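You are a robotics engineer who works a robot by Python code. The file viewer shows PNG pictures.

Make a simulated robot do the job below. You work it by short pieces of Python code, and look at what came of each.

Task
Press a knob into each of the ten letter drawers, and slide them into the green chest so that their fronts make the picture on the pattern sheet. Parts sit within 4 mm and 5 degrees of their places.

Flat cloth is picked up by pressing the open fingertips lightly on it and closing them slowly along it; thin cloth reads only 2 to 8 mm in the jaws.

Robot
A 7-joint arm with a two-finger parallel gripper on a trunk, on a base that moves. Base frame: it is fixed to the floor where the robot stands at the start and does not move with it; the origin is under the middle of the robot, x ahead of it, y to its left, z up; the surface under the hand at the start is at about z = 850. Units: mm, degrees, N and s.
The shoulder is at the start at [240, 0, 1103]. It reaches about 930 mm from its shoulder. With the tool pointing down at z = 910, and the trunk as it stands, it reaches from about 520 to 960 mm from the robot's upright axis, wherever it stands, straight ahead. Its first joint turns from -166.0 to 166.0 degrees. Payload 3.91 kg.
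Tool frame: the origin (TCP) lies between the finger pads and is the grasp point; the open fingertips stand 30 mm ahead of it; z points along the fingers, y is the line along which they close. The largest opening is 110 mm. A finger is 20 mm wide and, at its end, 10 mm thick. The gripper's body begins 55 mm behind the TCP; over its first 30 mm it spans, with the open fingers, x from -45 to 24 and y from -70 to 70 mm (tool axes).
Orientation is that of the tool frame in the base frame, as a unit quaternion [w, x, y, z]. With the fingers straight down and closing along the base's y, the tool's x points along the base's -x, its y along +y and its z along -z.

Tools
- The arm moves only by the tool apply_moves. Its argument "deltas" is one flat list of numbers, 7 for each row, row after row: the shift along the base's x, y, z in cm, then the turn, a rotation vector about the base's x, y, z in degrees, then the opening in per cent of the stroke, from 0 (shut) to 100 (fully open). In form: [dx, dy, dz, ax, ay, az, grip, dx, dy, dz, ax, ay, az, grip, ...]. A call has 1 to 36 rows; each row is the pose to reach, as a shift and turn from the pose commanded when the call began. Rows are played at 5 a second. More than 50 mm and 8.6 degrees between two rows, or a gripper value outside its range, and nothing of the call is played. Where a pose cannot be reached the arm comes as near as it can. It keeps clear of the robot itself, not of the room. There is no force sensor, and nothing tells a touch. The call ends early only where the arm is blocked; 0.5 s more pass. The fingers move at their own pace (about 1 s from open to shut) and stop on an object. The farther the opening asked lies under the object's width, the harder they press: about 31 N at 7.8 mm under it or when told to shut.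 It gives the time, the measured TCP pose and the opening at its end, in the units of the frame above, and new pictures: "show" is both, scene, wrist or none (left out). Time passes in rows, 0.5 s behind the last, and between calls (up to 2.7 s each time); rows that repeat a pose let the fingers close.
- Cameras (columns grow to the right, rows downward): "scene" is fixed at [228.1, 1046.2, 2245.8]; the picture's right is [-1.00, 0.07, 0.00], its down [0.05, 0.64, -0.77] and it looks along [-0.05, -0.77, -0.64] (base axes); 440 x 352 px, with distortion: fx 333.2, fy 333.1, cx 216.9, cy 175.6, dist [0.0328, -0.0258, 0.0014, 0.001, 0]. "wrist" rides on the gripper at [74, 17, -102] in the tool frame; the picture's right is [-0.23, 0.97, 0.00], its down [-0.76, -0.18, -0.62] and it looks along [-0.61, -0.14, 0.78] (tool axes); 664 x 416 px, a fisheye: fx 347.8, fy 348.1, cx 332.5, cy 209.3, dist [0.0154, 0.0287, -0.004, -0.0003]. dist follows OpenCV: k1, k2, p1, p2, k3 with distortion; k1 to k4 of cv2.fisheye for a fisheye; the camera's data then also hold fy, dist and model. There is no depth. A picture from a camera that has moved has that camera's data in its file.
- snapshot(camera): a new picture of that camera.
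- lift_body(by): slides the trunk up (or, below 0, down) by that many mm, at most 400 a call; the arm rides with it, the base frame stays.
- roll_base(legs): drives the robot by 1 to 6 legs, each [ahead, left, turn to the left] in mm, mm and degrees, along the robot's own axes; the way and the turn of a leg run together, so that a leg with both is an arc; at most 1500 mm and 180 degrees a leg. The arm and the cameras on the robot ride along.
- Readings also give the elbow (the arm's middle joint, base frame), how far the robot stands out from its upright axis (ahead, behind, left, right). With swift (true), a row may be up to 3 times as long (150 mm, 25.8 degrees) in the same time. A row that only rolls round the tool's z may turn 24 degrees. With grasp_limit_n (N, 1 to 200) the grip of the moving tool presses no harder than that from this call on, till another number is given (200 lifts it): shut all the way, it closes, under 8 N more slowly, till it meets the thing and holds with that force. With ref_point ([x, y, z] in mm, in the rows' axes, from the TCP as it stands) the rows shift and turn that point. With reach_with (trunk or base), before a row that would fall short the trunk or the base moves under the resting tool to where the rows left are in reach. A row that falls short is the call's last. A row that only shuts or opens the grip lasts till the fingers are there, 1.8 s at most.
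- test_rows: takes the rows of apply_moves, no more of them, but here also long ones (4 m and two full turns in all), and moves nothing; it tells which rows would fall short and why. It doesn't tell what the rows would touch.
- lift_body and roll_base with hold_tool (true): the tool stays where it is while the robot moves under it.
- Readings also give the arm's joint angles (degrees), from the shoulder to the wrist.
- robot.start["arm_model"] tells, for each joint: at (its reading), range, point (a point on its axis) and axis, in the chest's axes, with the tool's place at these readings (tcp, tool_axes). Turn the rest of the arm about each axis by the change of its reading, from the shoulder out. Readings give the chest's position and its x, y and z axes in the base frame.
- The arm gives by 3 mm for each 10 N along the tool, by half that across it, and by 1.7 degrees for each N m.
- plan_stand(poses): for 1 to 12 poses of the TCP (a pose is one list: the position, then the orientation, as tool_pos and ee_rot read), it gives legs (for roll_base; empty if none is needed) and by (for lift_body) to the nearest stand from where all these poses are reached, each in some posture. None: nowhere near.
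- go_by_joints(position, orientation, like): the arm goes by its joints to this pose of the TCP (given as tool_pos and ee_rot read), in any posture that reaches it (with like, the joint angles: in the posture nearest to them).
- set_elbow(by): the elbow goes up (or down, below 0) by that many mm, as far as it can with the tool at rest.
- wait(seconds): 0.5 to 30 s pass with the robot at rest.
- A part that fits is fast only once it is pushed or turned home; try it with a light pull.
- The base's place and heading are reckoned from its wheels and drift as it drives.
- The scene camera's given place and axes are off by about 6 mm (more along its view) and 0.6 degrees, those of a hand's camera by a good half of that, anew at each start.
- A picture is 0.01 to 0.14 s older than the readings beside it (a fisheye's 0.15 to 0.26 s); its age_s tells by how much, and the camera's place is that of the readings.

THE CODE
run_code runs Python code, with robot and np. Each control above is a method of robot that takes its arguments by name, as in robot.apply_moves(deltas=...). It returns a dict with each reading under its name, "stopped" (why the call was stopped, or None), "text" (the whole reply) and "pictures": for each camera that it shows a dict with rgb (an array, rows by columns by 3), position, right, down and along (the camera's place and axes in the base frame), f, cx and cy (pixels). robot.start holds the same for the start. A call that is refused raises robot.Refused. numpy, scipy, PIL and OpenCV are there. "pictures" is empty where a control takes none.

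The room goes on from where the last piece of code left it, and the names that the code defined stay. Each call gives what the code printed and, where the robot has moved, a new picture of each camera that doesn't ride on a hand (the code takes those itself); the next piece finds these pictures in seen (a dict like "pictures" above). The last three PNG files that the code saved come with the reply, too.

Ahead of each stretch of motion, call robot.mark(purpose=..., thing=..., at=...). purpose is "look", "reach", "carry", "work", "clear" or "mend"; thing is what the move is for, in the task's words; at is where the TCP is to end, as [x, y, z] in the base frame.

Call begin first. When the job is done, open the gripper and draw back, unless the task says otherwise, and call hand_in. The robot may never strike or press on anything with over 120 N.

Request:
begin()

```text
The code runs in /workdir/runs/start0.
t: 0.0
tool_pos: [609.1, 190.3, 1182.3]
ee_rot: [-0.001, 0.0, 1.0, 0.0]
grip_width: 110.2
joint angles: [27.7, 107.9, -60.0, 102.8, -63.8, 113.3, -94.6]
elbow: [554.9, -129.9, 1230.9]
trunk travel left (down, up): [-618.0, 64.0]
robot x, y, heading: [-0.4, -0.9, 0.0]
stands out: [656.0, 340.0, 340.0, 340.0]
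chest position: [140.1, 0.4, 1103.4]
chest axes: [[1.0, 0.0, 0.0], [0.0, 1.0, 0.0], [0.0, 0.0, 1.0]]
at 0 s; pictures: scene
```

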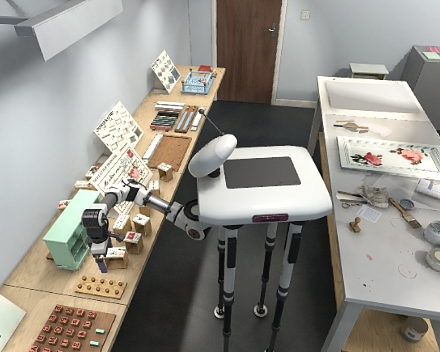

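```python
from PIL import Image
import cv2
print({k:v for k,v in robot.start.items() if k not in('pictures',)})
r=robot.snapshot(camera='wrist')
print(r['text'])
p=r['pictures']['wrist']
print({k:v for k,v in p.items() if k!='rgb'})
Image.fromarray(p['rgb']).resize((1328,832),Image.LANCZOS).save('w0.png')
s=robot.snapshot(camera='scene')['pictures']['scene']
print({k:v for k,v in s.items() if k!='rgb'})
Image.fromarray(s['rgb'][90:352,0:220]).resize((1100,1310),Image.LANCZOS).save('s0.png')
```

```text
{'stopped': None, 'text': 't: 0.0\ntool_pos: [609.1, 190.3, 1182.3]\nee_rot: [-0.001, 0.0, 1.0, 0.0]\ngrip_width: 110.2\njoint angles: [27.7, 107.9, -60.0, 102.8, -63.8, 113.3, -94.6]\nelbow: [554.9, -129.9, 1230.9]\ntrunk travel left (down, up): [-618.0, 64.0]\nrobot x, y, heading: [-0.4, -0.9, 0.0]\nstands out: [656.0, 340.0, 340.0, 340.0]\nchest position: [140.1, 0.4, 1103.4]\nchest axes: [[1.0, 0.0, 0.0], [0.0, 1.0, 0.0], [0.0, 0.0, 1.0]]', 't': 0.0, 'tool_pos': [609.1, 190.3, 1182.3], 'ee_rot': [-0.001, 0.0, 1.0, 0.0], 'grip_width': 110.2, 'joint angles': [27.7, 107.9, -60.0, 102.8, -63.8, 113.3, -94.6], 'elbow': [554.9, -129.9, 1230.9], 'trunk travel left (down, up)': [-618.0, 64.0], 'robot x, y, heading': [-0.4, -0.9, 0.0], 'stands out': [656.0, 340.0, 340.0, 340.0], 'chest position': [140.1, 0.4, 1103.4], 'chest axes': [[1.0, 0.0, 0.0], [0.0, 1.0, 0.0], [0.0, 0.0, 1.0]], 'arm_model': {'at': [27.68, 107.94, -59.97, 102.75, -63.78, 113.34, -94.56], 'range': [[-164.0, 164.0], [-66.0, 124.0], [-147.0, 147.0], [2.0, 147.0], [-164.0, 164.0], [-115.0, 115.0], [-172.0, 172.0]], 'point': [[100.0, 0.0, 100.0], [100.0, 0.0, 0.0], [191.0, -47.7, 33.3], [412.7, -129.5, 127.7], [452.2, -32.8, 187.6], [470.1, 191.3, 284.7], [470.1, 191.3, 214.7]], 'axis': [[0.0, 0.0, -1.0], [-0.4645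, -0.8856, 0.0], [0.8425, -0.4419, 0.308], [-0.4686, -0.3194, 0.8237], [0.0731, 0.9151, 0.3964], [-0.9968, 0.0796, 0.0001], [-0.0001, 0.0003, -1.0]], 'slides': [False, False, False, False, False, False, False], 'tcp': [470.0, 191.3, 79.7], 'tool_axes': [[-1.0, 0.0, 0.0001], [0.0, 1.0, 0.0003], [-0.0001, 0.0003, -1.0]]}}
taken
{'position': array([ 535.6,  209.6, 1283. ]), 'right': array([0.2276, 0.9737, 0.001 ]), 'down': array([ 0.7613, -0.1786,  0.6234]), 'along': array([ 0.6072, -0.1412, -0.782 ]), 'f': 347.8, 'cx': 332.5, 'cy': 209.3, 'fy': 348.1, 'dist': array([ 0.0154,  0.0287, -0.004 , -0.0003]), 'model': 'fisheye', 'age_s': 0.241}
{'position': array([ 228.1, 1046.2, 2245.8]), 'right': array([-0.9975,  0.0714,  0.    ]), 'down': array([ 0.0457,  0.6391, -0.7678]), 'along': array([-0.0548, -0.7658, -0.6407]), 'f': 333.2, 'cx': 216.9, 'cy': 175.6, 'fy': 333.1, 'dist': array([ 0.0328, -0.0258,  0.0014,  0.001 ,  0.    ]), 'model': 'radial', 'age_s': 0.038}
at 0 s; pictures: w0.png, s0.png
```

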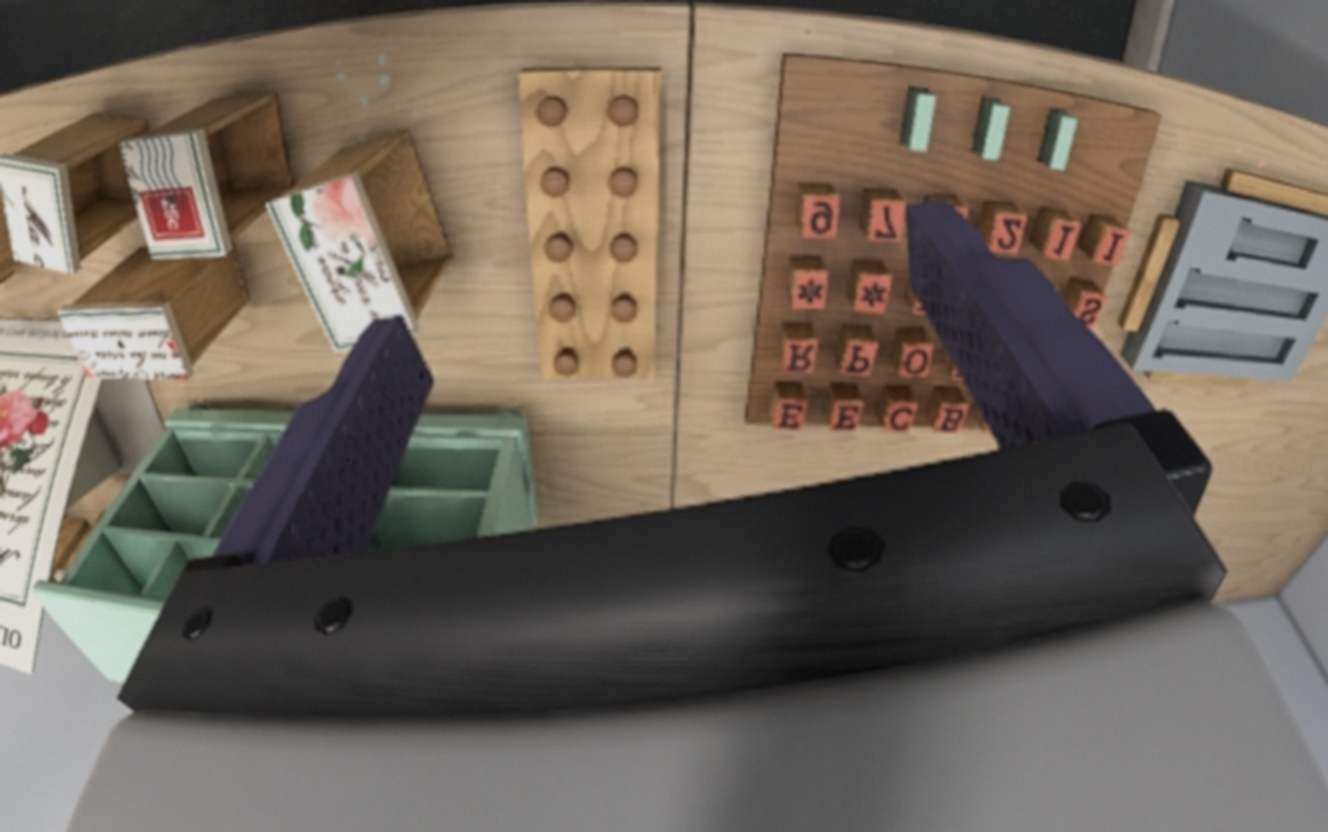

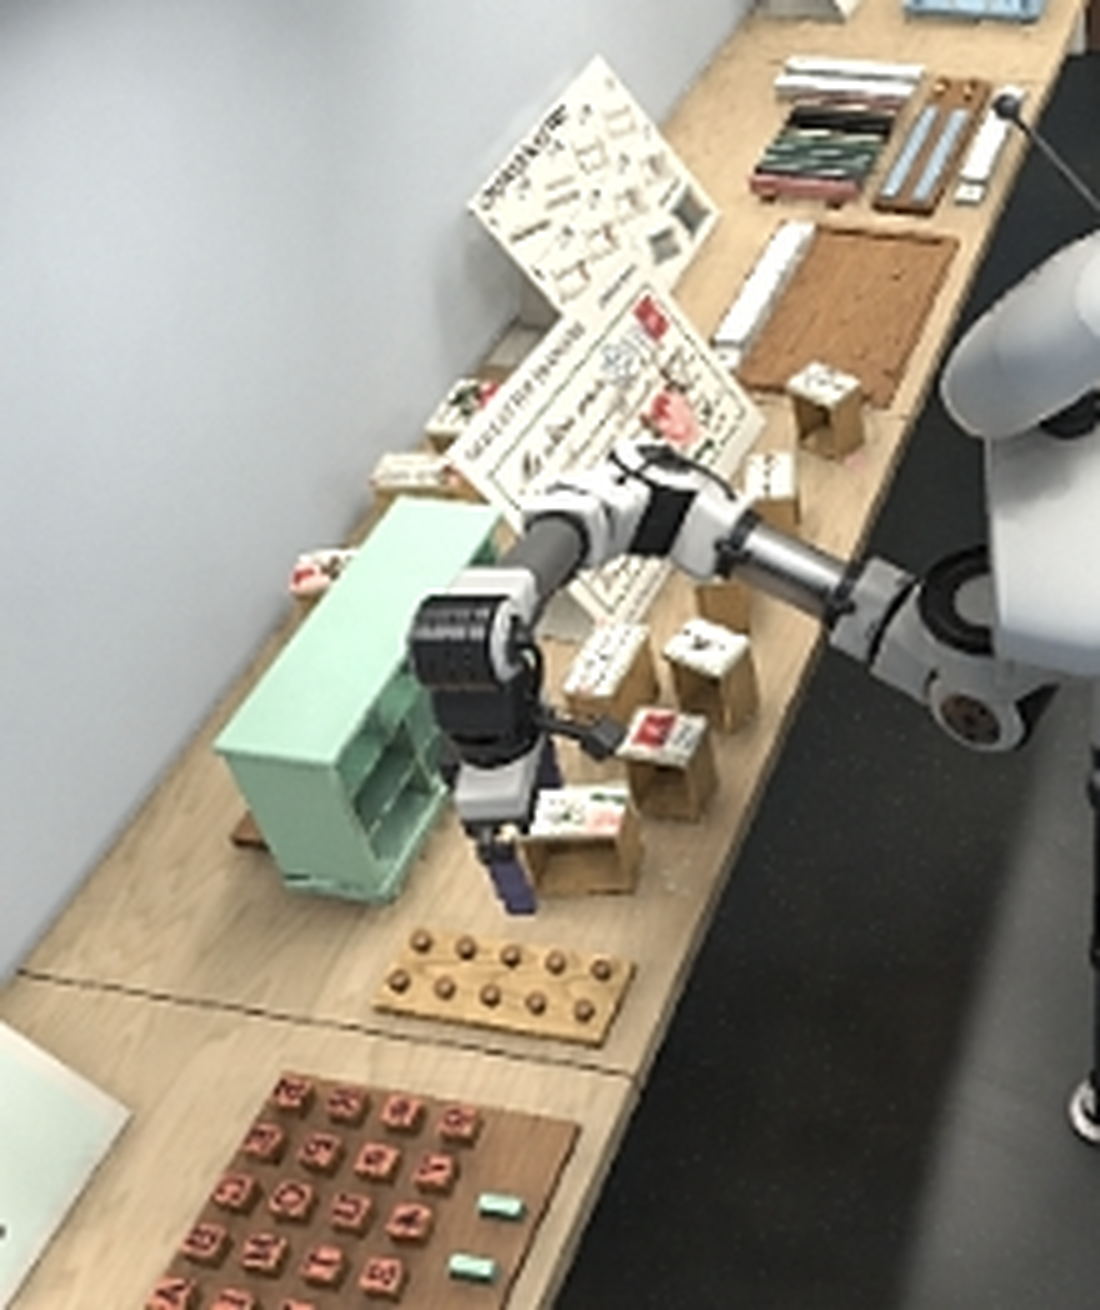

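```python
from scipy.spatial.transform import Rotation as Rot
from scipy.optimize import least_squares
np.set_printoptions(precision=1,suppress=True,linewidth=160)
def camR(p):
    R=np.array([p['right'],p['down'],p['along']],float).T
    u,_,vt=np.linalg.svd(R); return u@vt
def proj(p,X):
    X=np.atleast_2d(np.array(X,float)); c=(X-p['position'])@camR(p)
    d=p['dist']
    if p['model']=='fisheye':
        r=np.hypot(c[:,0],c[:,1])+1e-12; th=np.arctan2(r,c[:,2])
        td=th*(1+d[0]*th**2+d[1]*th**4+d[2]*th**6+d[3]*th**8)
        return np.c_[p['cx']+p['f']*td*c[:,0]/r,p['cy']+p['fy']*td*c[:,1]/r]
    x=c[:,0]/c[:,2];y=c[:,1]/c[:,2];r2=x*x+y*y
    k=1+d[0]*r2+d[1]*r2*r2+d[4]*r2**3
    xd=x*k+2*d[2]*x*y+d[3]*(r2+2*x*x);yd=y*k+d[2]*(r2+2*y*y)+2*d[3]*x*y
    return np.c_[p['cx']+p['f']*xd,p['cy']+p['fy']*yd]
def ray(p,uv):
    uv=np.atleast_2d(np.array(uv,float)); d=p['dist']
    if p['model']=='fisheye':
        x=(uv[:,0]-p['cx'])/p['f'];y=(uv[:,1]-p['cy'])/p['fy'];td=np.hypot(x,y)+1e-12;th=td.copy()
        for _ in range(20):
            th=td/(1+d[0]*th**2+d[1]*th**4+d[2]*th**6+d[3]*th**8)
        c=np.c_[np.sin(th)*x/td,np.sin(th)*y/td,np.cos(th)]
    else:
        K=np.array([[p['f'],0,p['cx']],[0,p['fy'],p['cy']],[0,0,1]])
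        n=cv2.undistortPoints(uv.reshape(-1,1,2),K,np.array(d)).reshape(-1,2)
        c=np.c_[n,np.ones(len(n))];c/=np.linalg.norm(c,axis=1)[:,None]
    return c@camR(p).T
def hit(p,uv,z=None,x=None,y=None):
    r=ray(p,uv);o=p['position']
    ax,v=(2,z) if z is not None else ((0,x) if x is not None else (1,y))
    t=(v-o[ax])/r[:,ax];return o+r*t[:,None]
def tri(obs):
    A=np.zeros((3,3));b=np.zeros(3)
    for p,uv in obs:
        d=ray(p,uv)[0];M=np.eye(3)-np.outer(d,d);A+=M;b+=M@p['position']
    X=np.linalg.solve(A,b)
    return X,[ (proj(p,X)[0]-np.array(uv)).round(1) for p,uv in obs]
W0=p;S0=s
def w2(u,v): return [(u+.5)/2-.5,(v+.5)/2-.5]
def s5(u,v): return [(u+.5)/5-.5,(v+.5)/5-.5+90]
print('tray',tri([(W0,w2(660,70)),(S0,s5(603,1040))]),tri([(W0,w2(521,72)),(S0,s5(635,962))]),tri([(W0,w2(654,376)),(S0,s5(374,1003))]))
print('knob',tri([(W0,w2(623,110)),(S0,s5(584,1010))]),tri([(W0,w2(624,361)),(S0,s5(399,980))]))
print('chest top',tri([(W0,w2(37,587)),(S0,s5(503,510))]))
print('rose drawer',tri([(W0,w2(358,174)),(S0,s5(622,836))]),tri([(W0,w2(267,204)),(S0,s5(630,784))]))
print('stamp drawer',tri([(W0,w2(203,130)),(S0,s5(688,763))]),tri([(W0,w2(226,256)),(S0,s5(618,757))]))
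print('chest',hit(S0,[s5(217,748),s5(332,762),s5(503,510),s5(398,498)],z=1050))
print('chest base',hit(S0,[s5(390,903),s5(286,890)],z=850),hit(W0,[w2(520,411),w2(172,411)],z=860))
print('drawers',hit(S0,[s5(320,570),s5(415,470),s5(465,405),s5(825,385),s5(770,475),s5(705,645),s5(610,660),s5(660,735),s5(580,810)],z=930))
print('table',hit(S0,[s5(20,970),s5(640,1080)],z=850))
print('sheet',hit(S0,[s5(765,420),s5(620,630)],z=860))
```

```text
tray (array([614.5, 188.1, 821. ]), [array([0.1, 0.2]), array([ 0.1, -0. ])]) (array([597. ,  98. , 806.6]), [array([1.4, 2. ]), array([ 0.7, -0.2])]) (array([839.5, 131. , 824.4]), [array([ 0.9, -3.8]), array([-1. , -0.8])])
knob (array([634.9, 158.7, 825.4]), [array([0.3, 0.7]), array([ 0.2, -0. ])]) (array([819.7, 111.3, 827.3]), [array([ 0.6, -3. ]), array([-0.8, -0.6])])
chest top (array([ 727.4, -247.8, 1094.4]), [array([2.4, 1.6]), array([ 0.8, -0.3])])
rose drawer (array([623. , -27.3, 839.2]), [array([1.1, 1.1]), array([ 0.4, -0.2])]) (array([ 623.4, -105. ,  833.5]), [array([5.3, 1.2]), array([ 1.1, -1.3])])
stamp drawer (array([546.5, -52.3, 929.3]), [array([ 7.3, -2.1]), array([ 0.3, -1.8])]) (array([ 589.6,   21.6, 1040.8]), [array([ 12.5, -11. ]), array([-0.6, -3. ])])
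chest [[ 944.8    8.7 1050. ]
 [ 836.8   33.  1050. ]
 [ 750.2 -296.  1050. ]
 [ 864.9 -323.4 1050. ]]
chest base [[834.9  44.  850. ]
 [939.6  21.1 850. ]] [[ 830.2   24.4  860. ]
 [ 752.1 -302.7  860. ]]
drawers [[ 985.7 -345.3  930. ]
 [ 920.8 -510.1  930. ]
 [ 888.1 -631.4  930. ]
 [ 441.4 -639.6  930. ]
 [ 498.2 -470.   930. ]
 [ 546.7 -199.   930. ]
 [ 644.3 -184.9  930. ]
 [ 579.   -78.6  930. ]
 [ 644.1    9.1  930. ]]
table [[1161.2   91.8  850. ]
 [ 568.4  246.9  850. ]]
sheet [[ 527.2 -660.7  860. ]
 [ 661.9 -295.6  860. ]]
at 0 s; pictures: none, as the robot has not moved
```

```python
def snap(cam='wrist',n=1):
    ps=[robot.snapshot(camera=cam)['pictures'][cam] for _ in range(n)]
    p=dict(ps[-1]);p['rgb']=np.mean([q['rgb'] for q in ps],0).round().astype(np.uint8);return p
def ortho(p,O,ex,ey,w,h,res=0.5):
    # image of the plane O + ex*u + ey*v (u right, v down) in mm
    U,V=np.meshgrid(np.arange(int(w/res))*res,np.arange(int(h/res))*res)
    X=np.array(O,float)+U.reshape(-1,1)*np.array(ex,float)+V.reshape(-1,1)*np.array(ey,float)
    uv=proj(p,X).astype(np.float32)
    return cv2.remap(p['rgb'],uv[:,0].reshape(U.shape),uv[:,1].reshape(U.shape),cv2.INTER_CUBIC)
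def save(a,n): Image.fromarray(a).save(n)
S0=snap('scene',6);W0=snap('wrist',4)
Image.fromarray(S0['rgb'][130:280,40:190]).resize((1200,1200),Image.BICUBIC).save('s1.png')
save(ortho(S0,[1250,350,850],[0,-1,0],[-1,0,0],1300,950,1.0),'s2.png')
save(ortho(W0,[1000,350,850],[0,-1,0],[-1,0,0],900,600,0.7),'w1.png')
```

```text
at 0 s; pictures: s1.png, s2.png, w1.png
```

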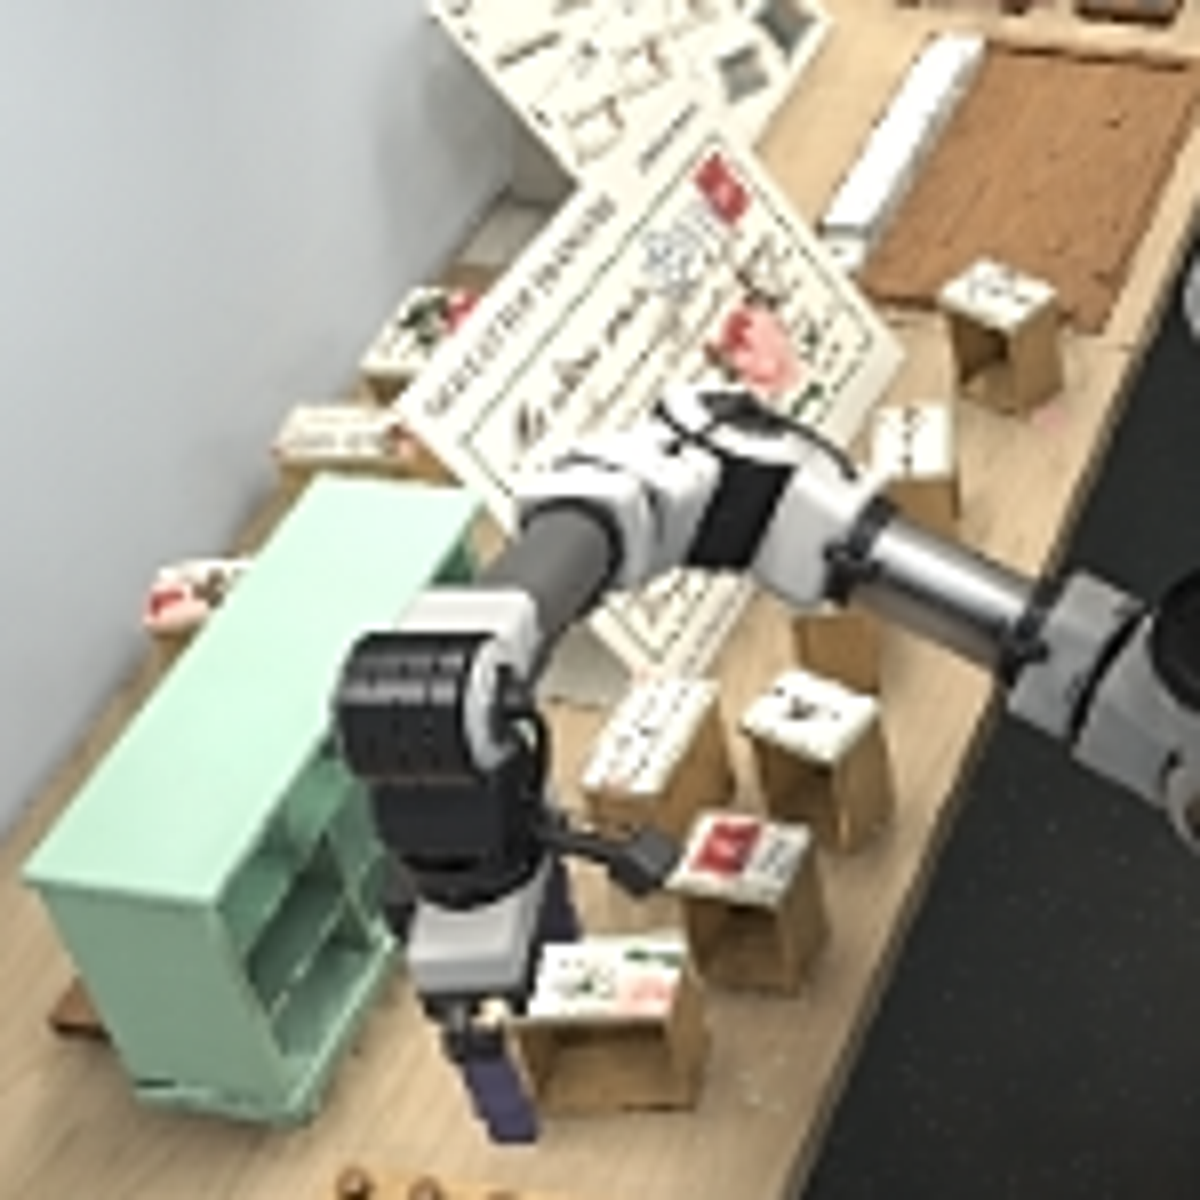

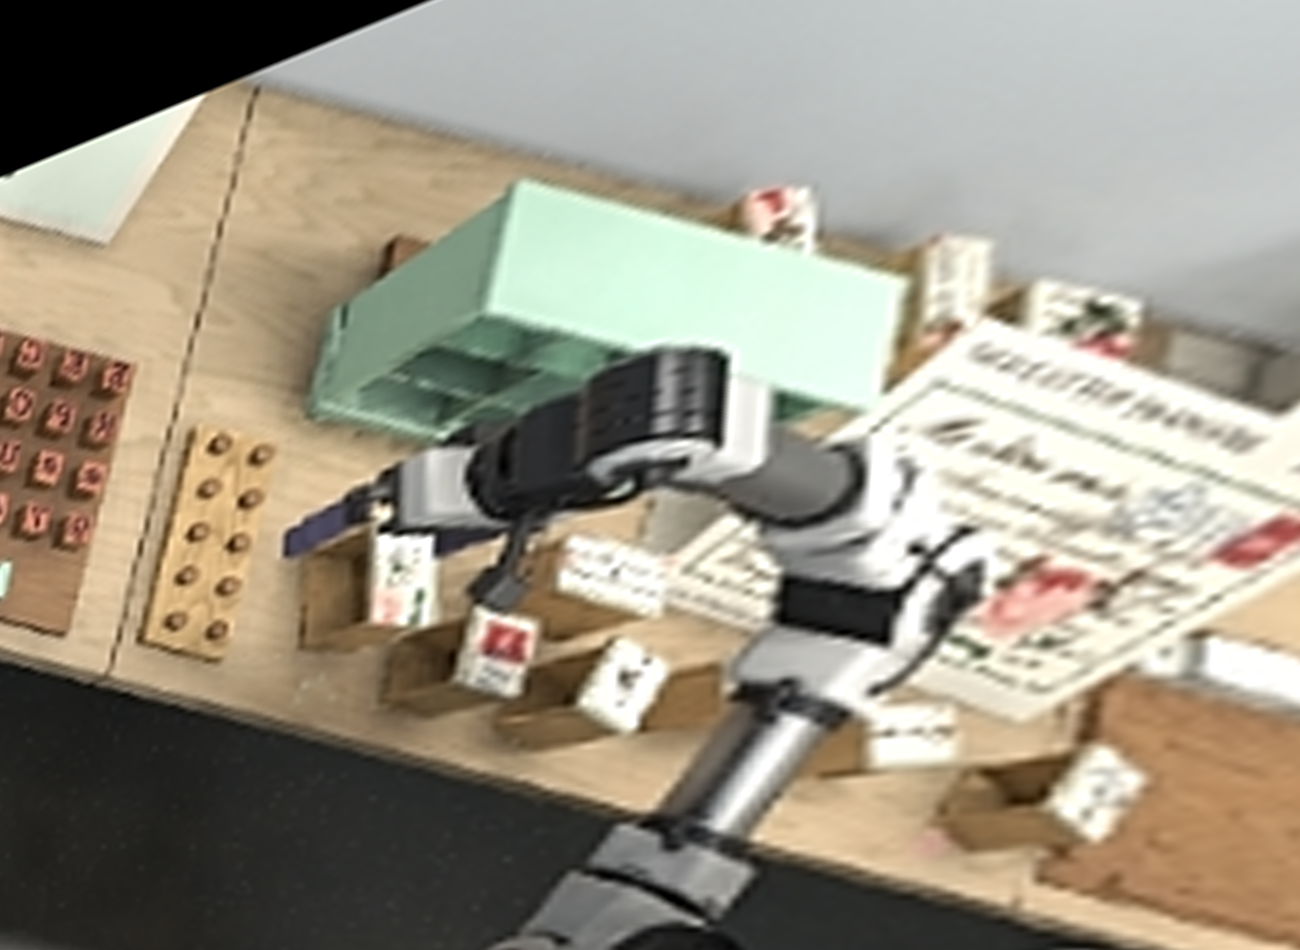

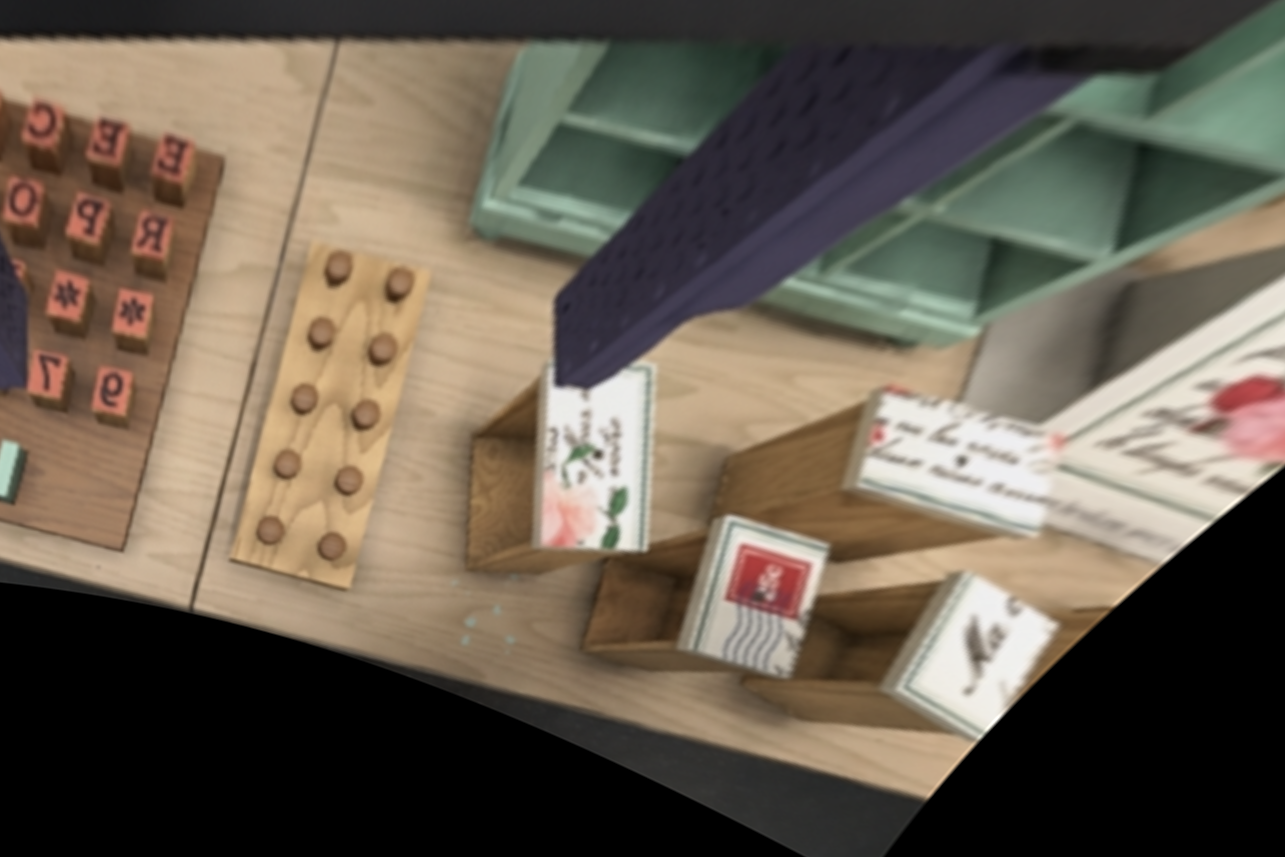

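```python
def s8(u,v): return [(u+.5)/8-.5+40,(v+.5)/8-.5+130]
print('sheet TL',tri([(W0,w2(33,672)),(S0,s8(390,408))]))
print('chest top FR',tri([(W0,w2(37,587)),(S0,s8(490,492))]))
print('chest top BR',tri([(W0,w2(110,680)),(S0,s8(318,476))]))
print('edge', hit(W0,[w2(691,5),w2(300,35),w2(100,70),w2(1000,33)],z=850), hit(W0,[w2(672,505)],z=850))
AM=robot.start['arm_model']
AT=np.array(AM['at']);PT=np.array(AM['point']);AX=np.array(AM['axis']);AX/=np.linalg.norm(AX,axis=1)[:,None]
RNG=np.array(AM['range']);TCP0=np.array(AM['tcp']);TA0=np.array(AM['tool_axes']).T
def fk(q,full=False):
    R=np.eye(3);t=np.zeros(3);pts=[]
    for i in range(7):
        pts.append(R@PT[i]+t)
        Ri=Rot.from_rotvec(AX[i]*np.radians(q[i]-AT[i])).as_matrix()
        t=R@(PT[i]-Ri@PT[i])+t;R=R@Ri
    if full: return R@TCP0+t,R@TA0,np.array(pts)
    return R@TCP0+t,R@TA0
print(fk(np.zeros(7),True))
print(fk([0,90,0,0,0,0,0],True))
print(fk([0,90,0,90,0,0,0],True))
help(robot.test_rows)
```

```text
sheet TL (array([ 791.1, -312.2, 1119.6]), [array([4.5, 2.3]), array([ 1.4, -0.6])])
chest top FR (array([ 727.5, -252.8, 1092.7]), [array([1.2, 0.8]), array([ 0.4, -0.1])])
chest top BR (array([ 835.6, -280.8, 1093.7]), [array([5. , 1.6]), array([ 1.4, -0.9])])
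edge [[ 574.2  216.3  850. ]
 [ 517.   -22.8  850. ]
 [ 471.  -187.9  850. ]
 [ 619.3  405.2  850. ]] [[968.  114.9 850. ]]
(array([  99.9,    0.1, -925. ]), array([[-1., -0., -0.],
       [-0.,  1.,  0.],
       [ 0.,  0., -1.]]), array([[ 100. ,    0. ,  100. ],
       [ 100. ,    0. ,    0. ],
       [ 100. ,    0. , -108. ],
       [ 135.3,    0. , -360. ],
       [ 100. ,    0.1, -475.1],
       [ 100. ,    0.1, -720. ],
       [ 100. ,    0.1, -790. ]]))
(array([1025. ,    0.1,   -0.1]), array([[-0., -0.,  1.],
       [-0.,  1.,  0.],
       [-1., -0., -0.]]), array([[100. ,   0. , 100. ],
       [100. ,   0. ,   0. ],
       [208. ,   0. ,   0. ],
       [460. ,   0.1,  35.3],
       [575.1,   0.1,   0. ],
       [820. ,   0.2,  -0. ],
       [890. ,   0.2,   0. ]]))
(array([495.4,   0.1, 600.3]), array([[ 1.,  0.,  0.],
       [-0.,  1., -0.],
       [-0.,  0.,  1.]]), array([[100. ,   0. , 100. ],
       [100. ,   0. ,   0. ],
       [208. ,   0. ,   0. ],
       [460. ,   0.1,  35.3],
       [495.3,   0.1, 150.4],
       [495.3,   0.1, 395.3],
       [495.3,   0.1, 465.3]]))
Help on function call in module __main__:

call(**given)
at 0 s; pictures: none, as the robot has not moved
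```

```python
from scipy.spatial.transform import Slerp
TH=-13.45
EA=np.array([np.cos(np.radians(TH)),np.sin(np.radians(TH)),0]);EB=np.array([-EA[1],EA[0],0]);EZ=np.array([0,0,1.])
def B(a,b,z): return a*EA+b*EB+z*EZ
def toB(X): X=np.array(X,float);return np.stack([X@EA,X@EB,X[...,2]],-1)
RD=np.diag([-1.,1,-1])
def rz(d): return Rot.from_euler('z',d,degrees=True).as_matrix()
def ry(d): return Rot.from_euler('y',d,degrees=True).as_matrix()
def rx(d): return Rot.from_euler('x',d,degrees=True).as_matrix()
def toolR(yaw,tilt=0,roll=0): return rz(yaw)@ry(-tilt)@RD@rz(roll)
def q2R(q): return Rot.from_quat([q[1],q[2],q[3],q[0]]).as_matrix()
def R2q(R): x,y,z,w=Rot.from_matrix(R).as_quat();return [float(w),float(x),float(y),float(z)]
def ang(R1,R2): return np.degrees(Rot.from_matrix(R2@R1.T).magnitude())
ST=dict(p=np.array(robot.start['tool_pos'],float),R=RD.copy(),g=100.,last=robot.start)
def mkpath(wps,v=46,w=7.8,blend=0.,ease=True,p0=None,R0=None,g0=None):
    # wps: list of (p,R,g[,v]); returns list of (p,R,g) rows, corners rounded by blend (rows)
    P=[ST['p'] if p0 is None else p0];Rs=[ST['R'] if R0 is None else R0];G=[ST['g'] if g0 is None else g0];T=[0.]
    for wp in wps:
        p=np.array(wp[0],float);R=Rs[-1] if wp[1] is None else wp[1];g=G[-1] if wp[2] is None else wp[2]
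        vv=wp[3] if len(wp)>3 else v
        T.append(T[-1]+max(np.linalg.norm(p-P[-1])/vv,ang(Rs[-1],R)/w,1e-3));P.append(p);Rs.append(R);G.append(g)
    T=np.array(T);P=np.array(P);sl=Slerp(T,Rot.from_matrix(np.array(Rs)))
    pad=1.2 if ease else 0
    n=max(1,int(np.ceil(T[-1]+pad)));out=[]
    # trapezoid time law
    tt=np.linspace(0,n,n*20+1);vel=np.ones_like(tt)
    if ease and n>2: vel=np.minimum(1,np.minimum(tt/1.2,(n-tt)/1.2)+1e-6)
    ss=np.r_[0,np.cumsum((vel[1:]+vel[:-1])/2)];ss*=T[-1]/ss[-1]
    for k in range(1,n+1):
        s_=ss[k*20];h=min(blend,s_,T[-1]-s_)
        sm=np.clip(s_+np.linspace(-h,h,9),0,T[-1])
        p=np.array([np.interp(sm,T,P[:,i]).mean() for i in range(3)]);R=sl(sm).mean().as_matrix()
        out.append((p,R,float(np.interp(s_,T,G))))
    return out
def deltas(rows):
    d=[]
    for p,R,g in rows:
        d+=list((p-ST['p'])/10)+list(np.degrees(Rot.from_matrix(R@ST['R'].T).as_rotvec()))+[float(np.clip(g,0,100))]
    return [round(float(x),4) for x in d]
def test(rows): 
    r=robot.test_rows(deltas=deltas(rows));print(r['text']);return r
LOG=[]
def status(r):
    ST['last']=r
    e=np.array(r['tool_pos'])-ST['p']
    print('t',r['t'],'tcpB',toB(r['tool_pos']),'err',toB(e),'rot err',np.degrees(Rot.from_matrix(q2R(r['ee_rot'])@ST['R'].T).as_rotvec()),'grip',r['grip_width'],'q',r['joint angles'],'elbB',toB(r['elbow']),'chest z',r['chest position'][2],'STOP' if r['stopped'] else '',r['stopped'] or '')
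def play(rows,**kw):
    for i in range(0,len(rows),36):
        ch=rows[i:i+36]
        r=robot.apply_moves(deltas=deltas(ch),**kw)
        ST['p'],ST['R'],ST['g']=ch[-1][0].copy(),ch[-1][1].copy(),ch[-1][2]
        LOG.append(r);status(r)
        if r['stopped']:
            print(r['text']);raise RuntimeError('stopped')
    return r
def mark(purpose,thing,at): robot.mark(purpose=purpose,thing=thing,at=[round(float(x),1) for x in at])
def wsnap(n=3):
    p=snap('wrist',n);r=ST['last'];p['tcp']=np.array(r['tool_pos']);p['R']=q2R(r['ee_rot']);p['grip']=r['grip_width'];return p
W0['tcp']=np.array(robot.start['tool_pos']);W0['R']=q2R(robot.start['ee_rot'])
def show(p,n,k=2,rot=True):
    im=Image.fromarray(p['rgb']).resize((664*k,416*k),Image.LANCZOS)
    (im.rotate(180) if rot else im).save(n)
print(toB(ST['p']))
LA=(B(560,20,1190),toolR(TH,8),100);LB=(B(560,-310,1200),toolR(TH,14),100)
r=test(mkpath([LA,LB]))
```

```text
[ 548.1  326.8 1182.3]
would fall short: row 16 (row 16: joint 6, 7 at its end (1 is at the shoulder); short by 17.0 mm and 0.0 degrees; another posture of the arm reaches the last pose; with reach_with the robot looks for a place from which the rows are in reach)
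at 0 s; pictures: scene
```

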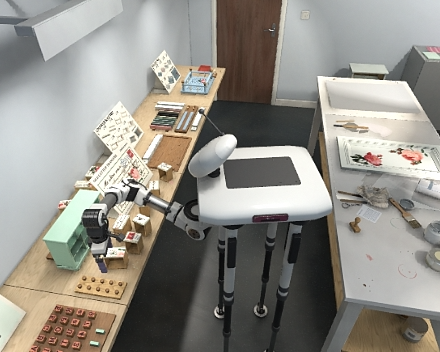

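```python
print(AX.round(2))
def axes0():
    R=np.eye(3);o=[]
    for i in range(7):
        o.append(R@AX[i]);R=R@Rot.from_rotvec(AX[i]*np.radians(-AT[i])).as_matrix()
    return np.array(o)
print(axes0())
def Rz_(d):
    c,s=np.cos(np.radians(d)),np.sin(np.radians(d));return np.array([[c,-s,0],[s,c,0],[0,0,1]])
def Ry_(d):
    c,s=np.cos(np.radians(d)),np.sin(np.radians(d));return np.array([[c,0,s],[0,1,0],[-s,0,c]])
S6=np.sign(axes0()[5,1])
def fk2(q):
    R3=Rz_(-q[0])@Ry_(-q[1])@Rz_(-q[2]);E=R3@np.array([35.3,0,-360]);R4=R3@Ry_(-q[3]);Wc=E+R4@np.array([-35.3,0,-360])
    R=R4@Rz_(-q[4])@Ry_(S6*q[5])@Rz_(-q[6])@RD
    return Wc+205*R[:,2],R,E,Wc
print(fk2(AT),TCP0)
LU=np.hypot(35.3,360);DL=np.degrees(np.arctan2(35.3,360))
def wrap(x): return (np.array(x)+180)%360-180
def ik(p,R,S,head,psi):
    # S shoulder in base frame, head = base heading, psi: 0 elbow up, + elbow to the right
    H=Rz_(head);Wc=H.T@(p-205*R[:,2]-S);Rt=H.T@R;d=np.linalg.norm(Wc)
    if d>2*LU-0.01: return []
    half=np.degrees(np.arccos(d/2/LU));q4=2*half+2*DL
    n=Wc/d;up=EZ-n*n[2];up/=np.linalg.norm(up);rt=np.cross(n,up)
    e=np.cos(np.radians(psi))*up+np.sin(np.radians(psi))*rt
    E=n*d/2+e*LU*np.sin(np.radians(half))
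    E0=np.array([35.3,0,-360]);W0_=E0+Ry_(-q4)@np.array([-35.3,0,-360])
    def fr(a,b):
        a=a/np.linalg.norm(a);c=np.cross(a,b);c/=np.linalg.norm(c);return np.c_[a,np.cross(c,a),c]
    R3=fr(E,Wc)@fr(E0,W0_).T
    out=[]
    def zyz(M):
        b=np.degrees(np.arccos(np.clip(M[2,2],-1,1)));a=np.degrees(np.arctan2(M[1,2],M[0,2]));c=np.degrees(np.arctan2(M[2,1],-M[2,0]))
        return [(a,b,c),(a+180,-b,c+180)]
    for a,b,c in zyz(R3):
        if b>0: continue
        M=(R3@Ry_(-q4)).T@Rt@RD.T
        for a2,b2,c2 in zyz(M):
            q=wrap([-a,-b,-c,q4,-a2,S6*b2,-c2])
            out.append((q,H@E+S,float(np.min(np.minimum(q-RNG[:,0],RNG[:,1]-q)))))
    return out
def psi_of(q):
    _,_,E,Wc=fk2(q);n=Wc/np.linalg.norm(Wc);up=EZ-n*n[2];up/=np.linalg.norm(up);rt=np.cross(n,up);return np.degrees(np.arctan2(E@rt,E@up))
SH0=np.array([240,0,1103.4])
print(psi_of(AT),ik(ST['p'],RD,SH0,0,psi_of(AT)))
def scan(p,R,S=SH0,head=0,step=15):
    for psi in range(-180,180,step):
        for q,E,m in ik(p,R,S,head,psi):
            if m>0: print(psi,q.round(0),'E',toB(E).round(0),'m %.0f'%m)
scan(*LA[:2]);print();scan(*LB[:2])
```

```text
[[ 0.   0.  -1. ]
 [-0.5 -0.9  0. ]
 [ 0.8 -0.4  0.3]
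 [-0.5 -0.3  0.8]
 [ 0.1  0.9  0.4]
 [-1.   0.1  0. ]
 [-0.   0.  -1. ]]
[[ 0.  0. -1.]
 [ 0. -1.  0.]
 [-0. -0. -1.]
 [ 0. -1. -0.]
 [ 0.  0. -1.]
 [ 0. -1. -0.]
 [-0.  0. -1.]]
(array([370.1, 191.3,  79.7]), array([[-1.,  0., -0.],
       [ 0.,  1.,  0.],
       [ 0.,  0., -1.]]), array([ 312.7, -129.5,  127.7]), array([370.1, 191.3, 284.7])) [470.  191.3  79.7]
93.92850313164558 [(array([  27.9,  107.9,  -59.9,  103.1,  116.3, -113.3,   85.5]), array([ 552.3, -130.8, 1230.6]), 1.7178360353360205), (array([ 27.9, 107.9, -59.9, 103.1, -63.7, 113.3, -94.5]), array([ 552.3, -130.8, 1230.6]), 1.7178360353360063)]
-90 [ -47.  110.   50.  121. -122. -108.  -72.] E [ 418.  331. 1248.] m 7
-90 [-47. 110.  50. 121.  58. 108. 108.] E [ 418.  331. 1248.] m 7
-75 [ -56.  120.   54.  121. -128.  -97.  -64.] E [ 364.  328. 1303.] m 4
-75 [-56. 120.  54. 121.  52.  97. 116.] E [ 364.  328. 1303.] m 4
75 [ 97. 120. -54. 121. 129. -95.  51.] E [ 296. -239. 1303.] m 4
75 [  97.  120.  -54.  121.  -51.   95. -129.] E [ 296. -239. 1303.] m 4
90 [  88.  110.  -50.  121.  123. -106.   59.] E [ 347. -256. 1248.] m 9
90 [  88.  110.  -50.  121.  -57.  106. -121.] E [ 347. -256. 1248.] m 9

-90 [  15.  112.   65.   93. -100. -115.  -98.] E [ 561.   16. 1251.] m 0
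-90 [ 15. 112.  65.  93.  80. 115.  82.] E [ 561.   16. 1251.] m 0
-75 [  10.  122.   73.   93. -109. -104.  -96.] E [ 535.   38. 1303.] m 2
-75 [ 10. 122.  73.  93.  71. 104.  84.] E [ 535.   38. 1303.] m 2
75 [122. 122. -73.  93. 125. -88.  -7.] E [ 169. -239. 1303.] m 2
90 [118. 112. -65.  93. 115. -98.  -1.] E [ 183. -270. 1251.] m 12
105 [ 112.  102.  -56.   93.  106. -108.    3.] E [ 209. -292. 1199.] m 7
at 0 s; pictures: none, as the robot has not moved
```

```python
LA=(B(550,60,1185),toolR(TH-5,8),100);LB=(B(565,-230,1200),toolR(TH-22,14),100)
r=test(mkpath([LA,LB]))
if 'short' not in r['text']:
    mark('look','green chest, drawers and pattern sheet',LA[0])
    play(mkpath([LA]));WA=wsnap(4)
    mark('look','pattern sheet',LB[0])
    play(mkpath([LB]));WB=wsnap(4)
    show(WA,'a.png');show(WB,'b.png')
```

```text
every row is in reach
t 1.9 tcpB [ 552.3   62.9 1186.1] err [2.3 2.9 1.1] rot err [ 0.1 -0.   0. ] grip 110.2 q [80.4, 109.4, -48.9, 122.7, -57.2, 107.6, -107.0] elbB [ 387.  -240.9 1244.8] chest z 1102.9  
t 4.0 tcpB [ 564.6 -228.5 1200.7] err [-0.4  1.5  0.7] rot err [0.1 0.1 0.3] grip 110.2 q [112.5, 107.2, -55.9, 105.8, -70.6, 105.0, -142.7] elbB [ 209.8 -282.  1227.3] chest z 1103.2
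at 4 s; pictures: scene, a.png, b.png
```

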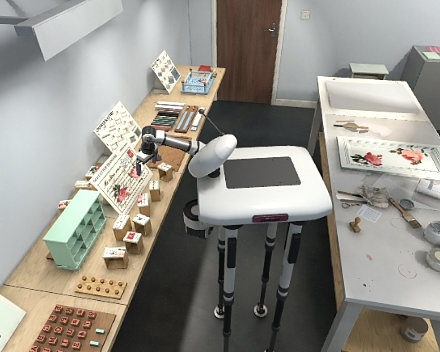

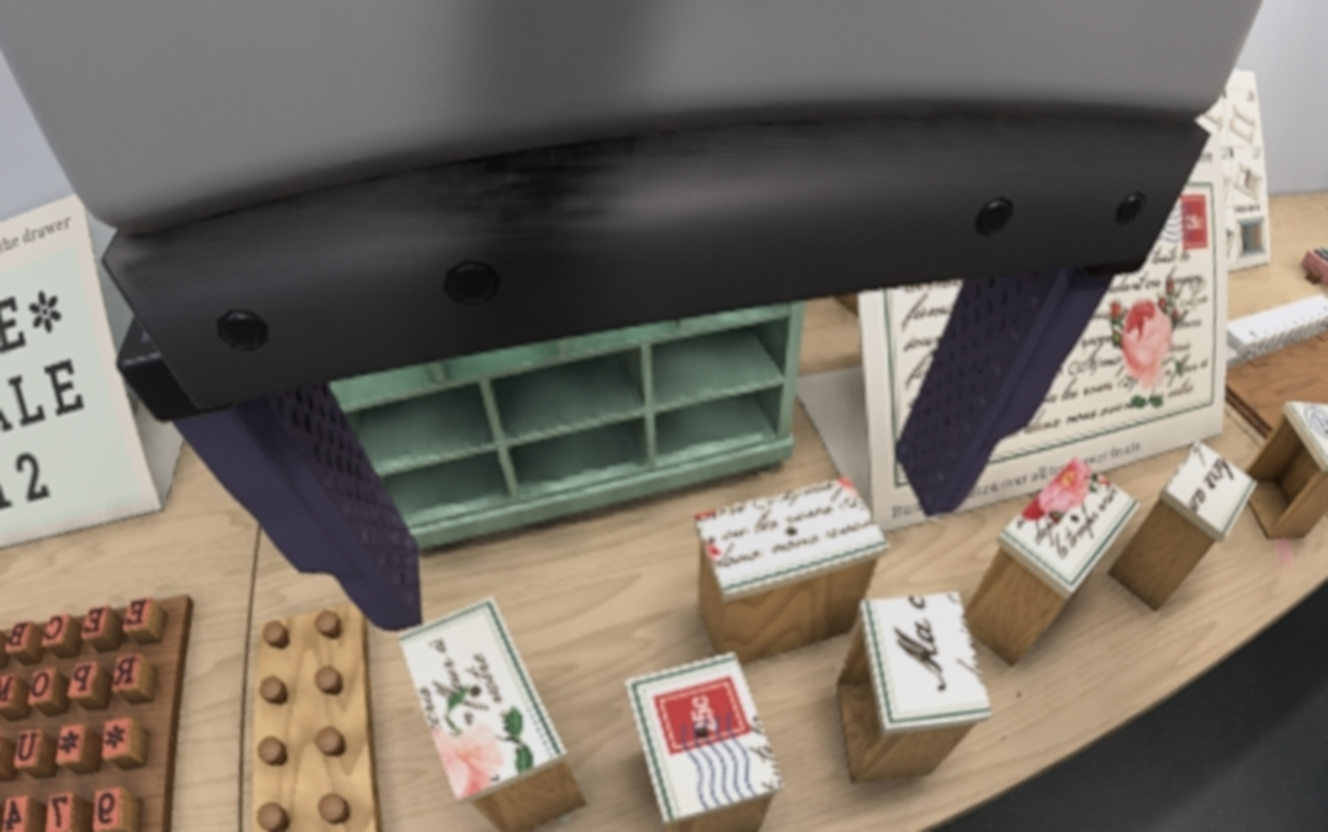

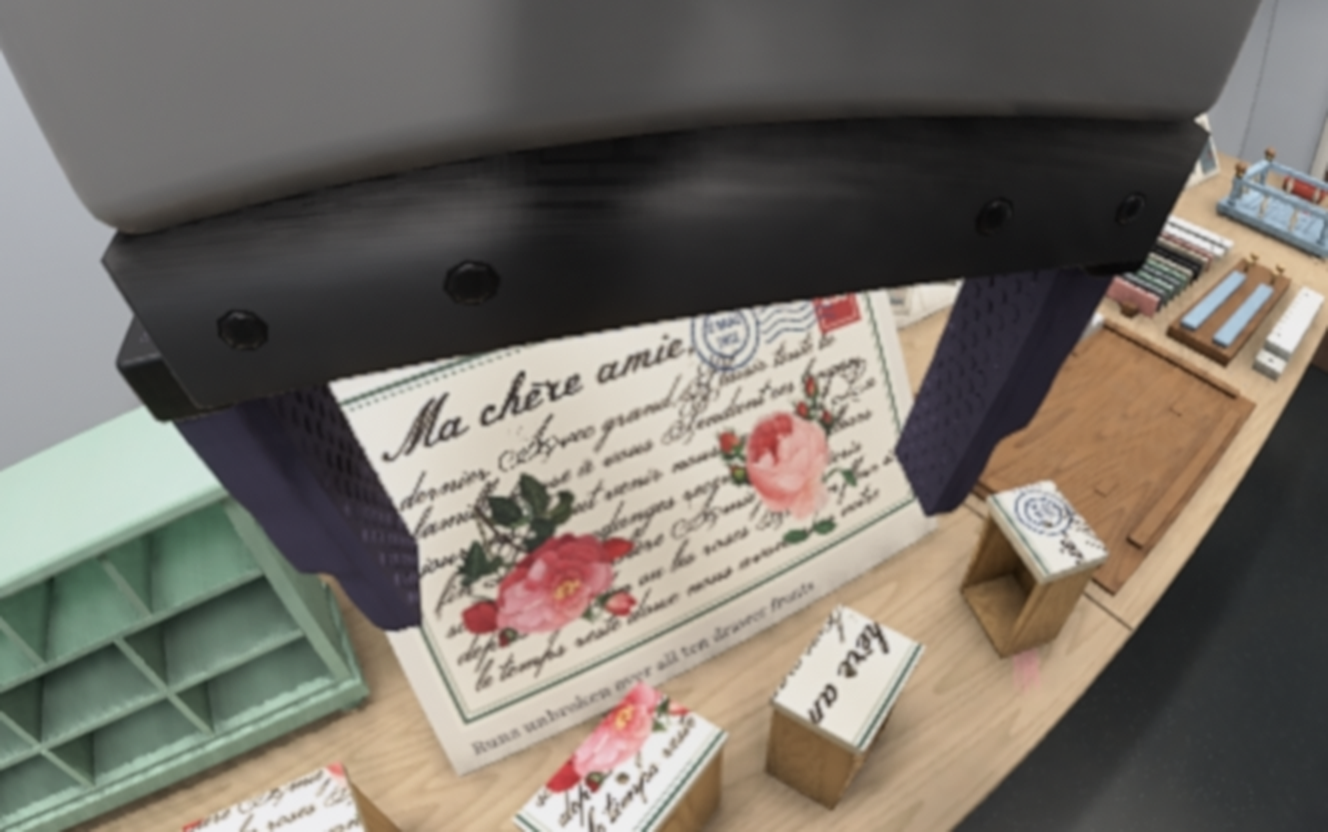

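```python
ST['p']=ST['p']+np.array([1.0,1.4,0.8])
def r2(U,V,k=2): return [663-((U+.5)/k-.5),415-((V+.5)/k-.5)]
for p in (W0,WA,WB):
    print((p['position']-p['tcp'])@p['R'], np.degrees(Rot.from_matrix(p['R'].T@camR(p)).as_rotvec()).round(2).tolist())
def T(name,obs):
    X,e=tri(obs);print(name,toB(X),[x.tolist() for x in e]);return X
T('rose hole',[(W0,w2(341,269)),(WA,r2(476,692))])
T('rose c',[(W0,w2(267,204)),(WA,r2(566,752))])
T('rose c',[(W0,w2(358,174)),(WA,r2(456,796))])
T('long hole',[(W0,w2(121,344)),(WA,r2(791,531))])
T('long c',[(WB,r2(339,764)),(WA,r2(846,477)),(W0,w2(84,378))])
T('temps c',[(WB,r2(727,731)),(WA,r2(1139,504))])
T('temps c',[(WB,r2(645,682)),(WA,r2(1078,458))])
T('here c',[(WB,r2(924,645)),(WA,r2(1256,482))])
T('here c',[(WB,r2(839,605)),(WA,r2(1204,444))])
T('here foot',[(WB,r2(832,806)),(WA,r2(1156,610))])
T('post foot',[(WB,r2(1003,658)),(WA,r2(1277,539))])
T('knob',[(W0,w2(624,361)),(WA,r2(274,632))])
T('knob',[(W0,w2(567,361)),(WA,r2(327,622))])
T('knob',[(W0,w2(559,245)),(WA,r2(330,740))])
T('chest X',[(WB,r2(171,694)),(WA,r2(650,411))])
T('chest X',[(WB,r2(37,748)),(WA,r2(501,445))])
T('sheet BL',[(WB,r2(458,773)),(WA,r2(880,531))])
save(ortho(WA,B(800,330,950),-EB,-EA,900,330,0.7),'a.png')
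S1=snap('scene',6)
Image.fromarray(S1['rgb'][130:280,40:190]).resize((1200,1200),Image.BICUBIC).save('s1.png')
```

```text
[  73.7   19.3 -100.6] [-27.56, -34.6, 98.77]
[  75.5   16.8 -101. ] [-27.46, -34.41, 98.73]
[  74.7   17.9 -101.6] [-27.4, -34.37, 98.88]
rose hole [631.4 145.7 947.1] [[0.0, -0.4], [0.1, 0.5]]
rose c [587.9 108.3 946.4] [[-0.0, -0.8], [0.2, 0.8]]
rose c [578.9 166.4 943. ] [[0.0, 0.7], [-0.2, -0.7]]
long hole [675.9 -49.  944.9] [[0.0, -0.4], [0.1, 0.4]]
long c [697.2 -95.2 952.7] [[-0.3, 0.2], [0.8, 0.9], [-0.3, -0.9]]
temps c [ 601.7 -277.5  950.9] [[-1.2, -1.5], [0.7, 1.2]]
temps c [ 651.1 -260.1  952.2] [[-0.6, -0.9], [0.4, 0.8]]
here c [ 572.7 -394.9  951.1] [[-0.9, -1.0], [0.6, 0.9]]
here c [ 619.9 -373.7  956.5] [[-1.9, -2.4], [1.1, 2.1]]
here foot [ 555.6 -327.2  848.8] [[-1.1, -1.2], [0.7, 1.1]]
post foot [ 547.4 -488.2  863.4] [[-2.1, -1.9], [1.3, 1.8]]
knob [747.6 300.7 873.3] [[-0.0, 0.8], [-0.1, -0.7]]
knob [748.9 259.5 870.2] [[-0.0, 0.4], [-0.1, -0.4]]
knob [657.9 260.8 870.6] [[-0.0, 0.4], [-0.1, -0.4]]
chest X [799.2  -0.3 948.3] [[-0.3, -0.6], [0.2, 0.6]]
chest X [797.5 103.2 954.7] [[-0.8, -1.6], [0.5, 1.6]]
sheet BL [ 704.5 -144.9  864.9] [[-1.1, -1.7], [0.6, 1.6]]
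at 4 s; pictures: a.png, s1.png
```

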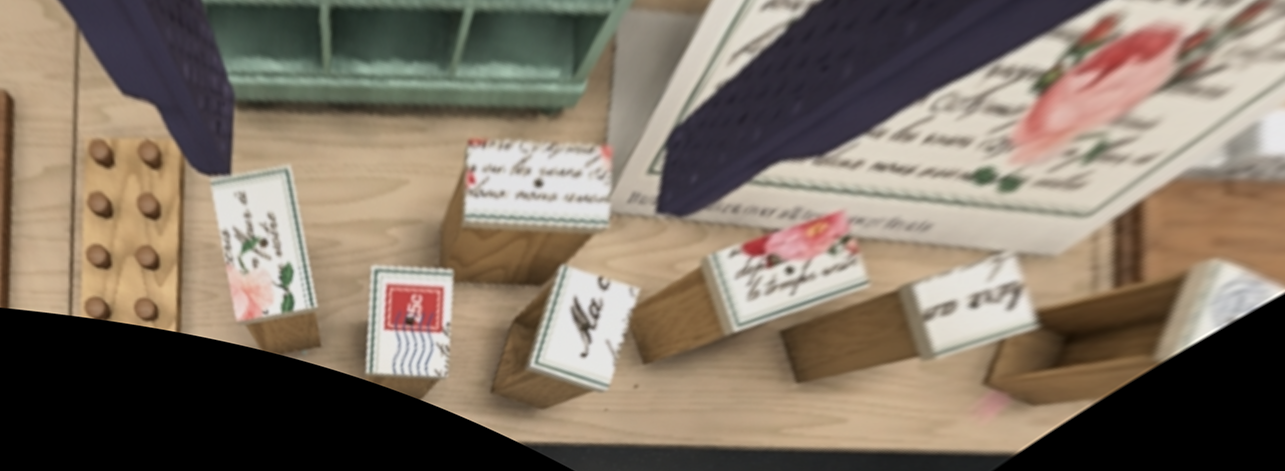

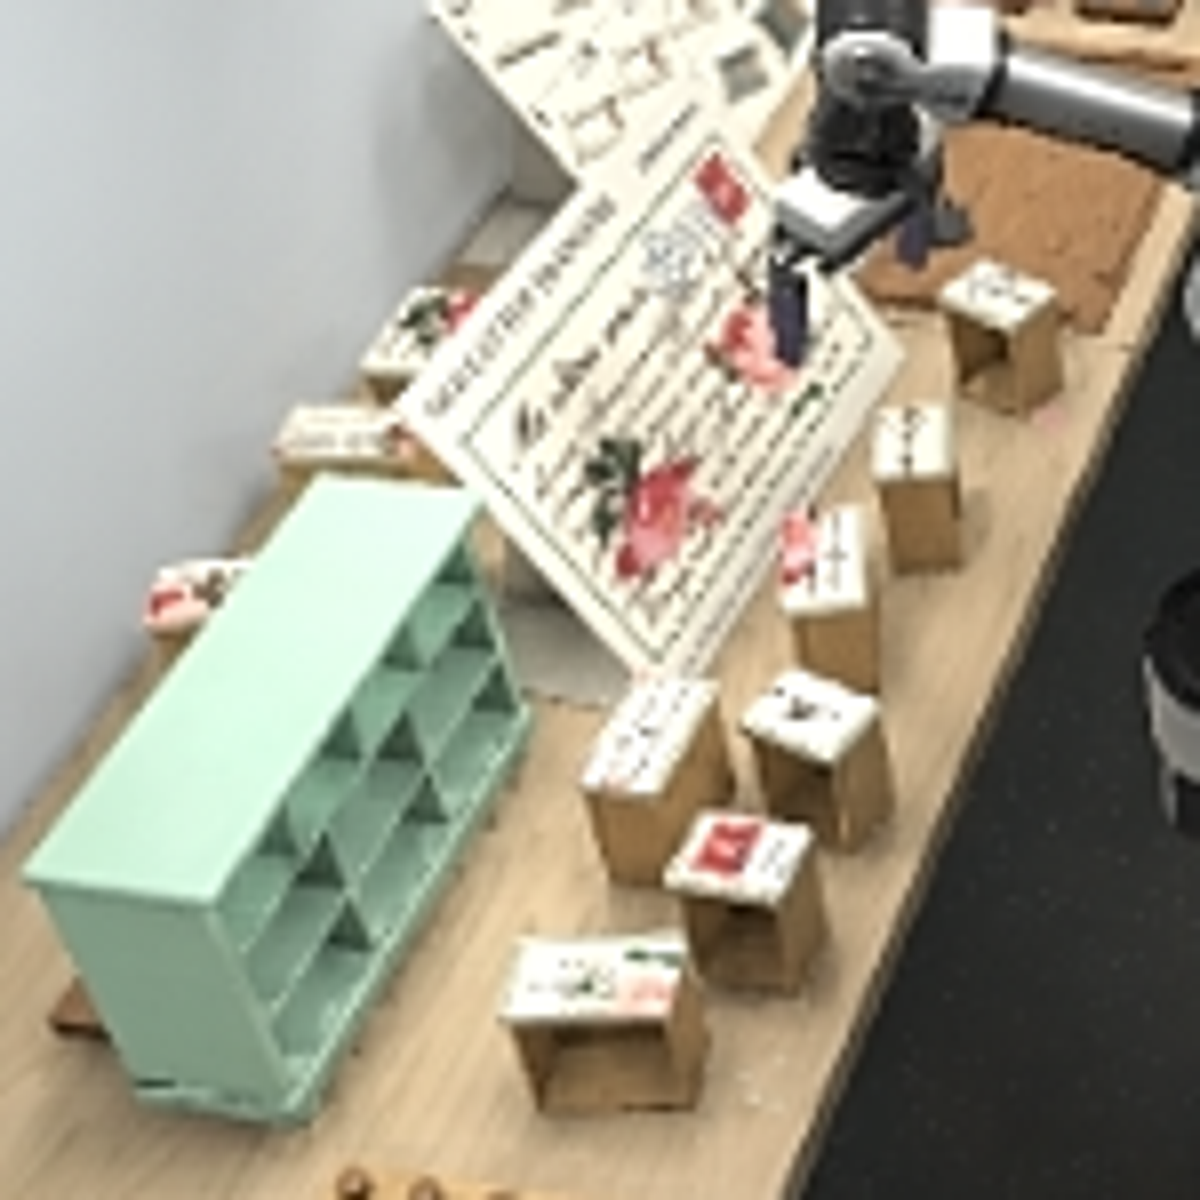

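```python
def virt(p,X,fov,n=600,up=EZ,asp=1.0):
    # pinhole close-up aimed at X; fov = width in mm at X
    d=np.array(X)-p['position'];L=np.linalg.norm(d);d=d/L;r=np.cross(d,up);r/=np.linalg.norm(r);dn=np.cross(d,r)
    h=fov*asp
    O=np.array(X)-r*fov/2-dn*h/2
    v=dict(position=p['position'],right=r,down=dn,along=d,f=L*n/fov,fy=L*n/fov,cx=n/2,cy=n*asp/2,dist=np.zeros(5),model='radial')
    v['rgb']=ortho(p,O,r,dn,fov+1e-6,h+1e-6,fov/n);return v
a=virt(WA,B(700,280,865),130,650)['rgb'];b=virt(W0,B(620,280,865),130,650,up=EA)['rgb']
save(np.hstack([a,b]),'a.png')
save(np.vstack([ortho(WA,B(798,240,1100),-EB,-EZ,380,260,0.4),ortho(WB,B(798,240,1100),-EB,-EZ,380,260,0.4)]),'b.png')
save(ortho(W0,B(798,240,1100),-EB,-EZ,380,260,0.4),'c.png')
```

```text
at 4 s; pictures: a.png, b.png, c.png
```

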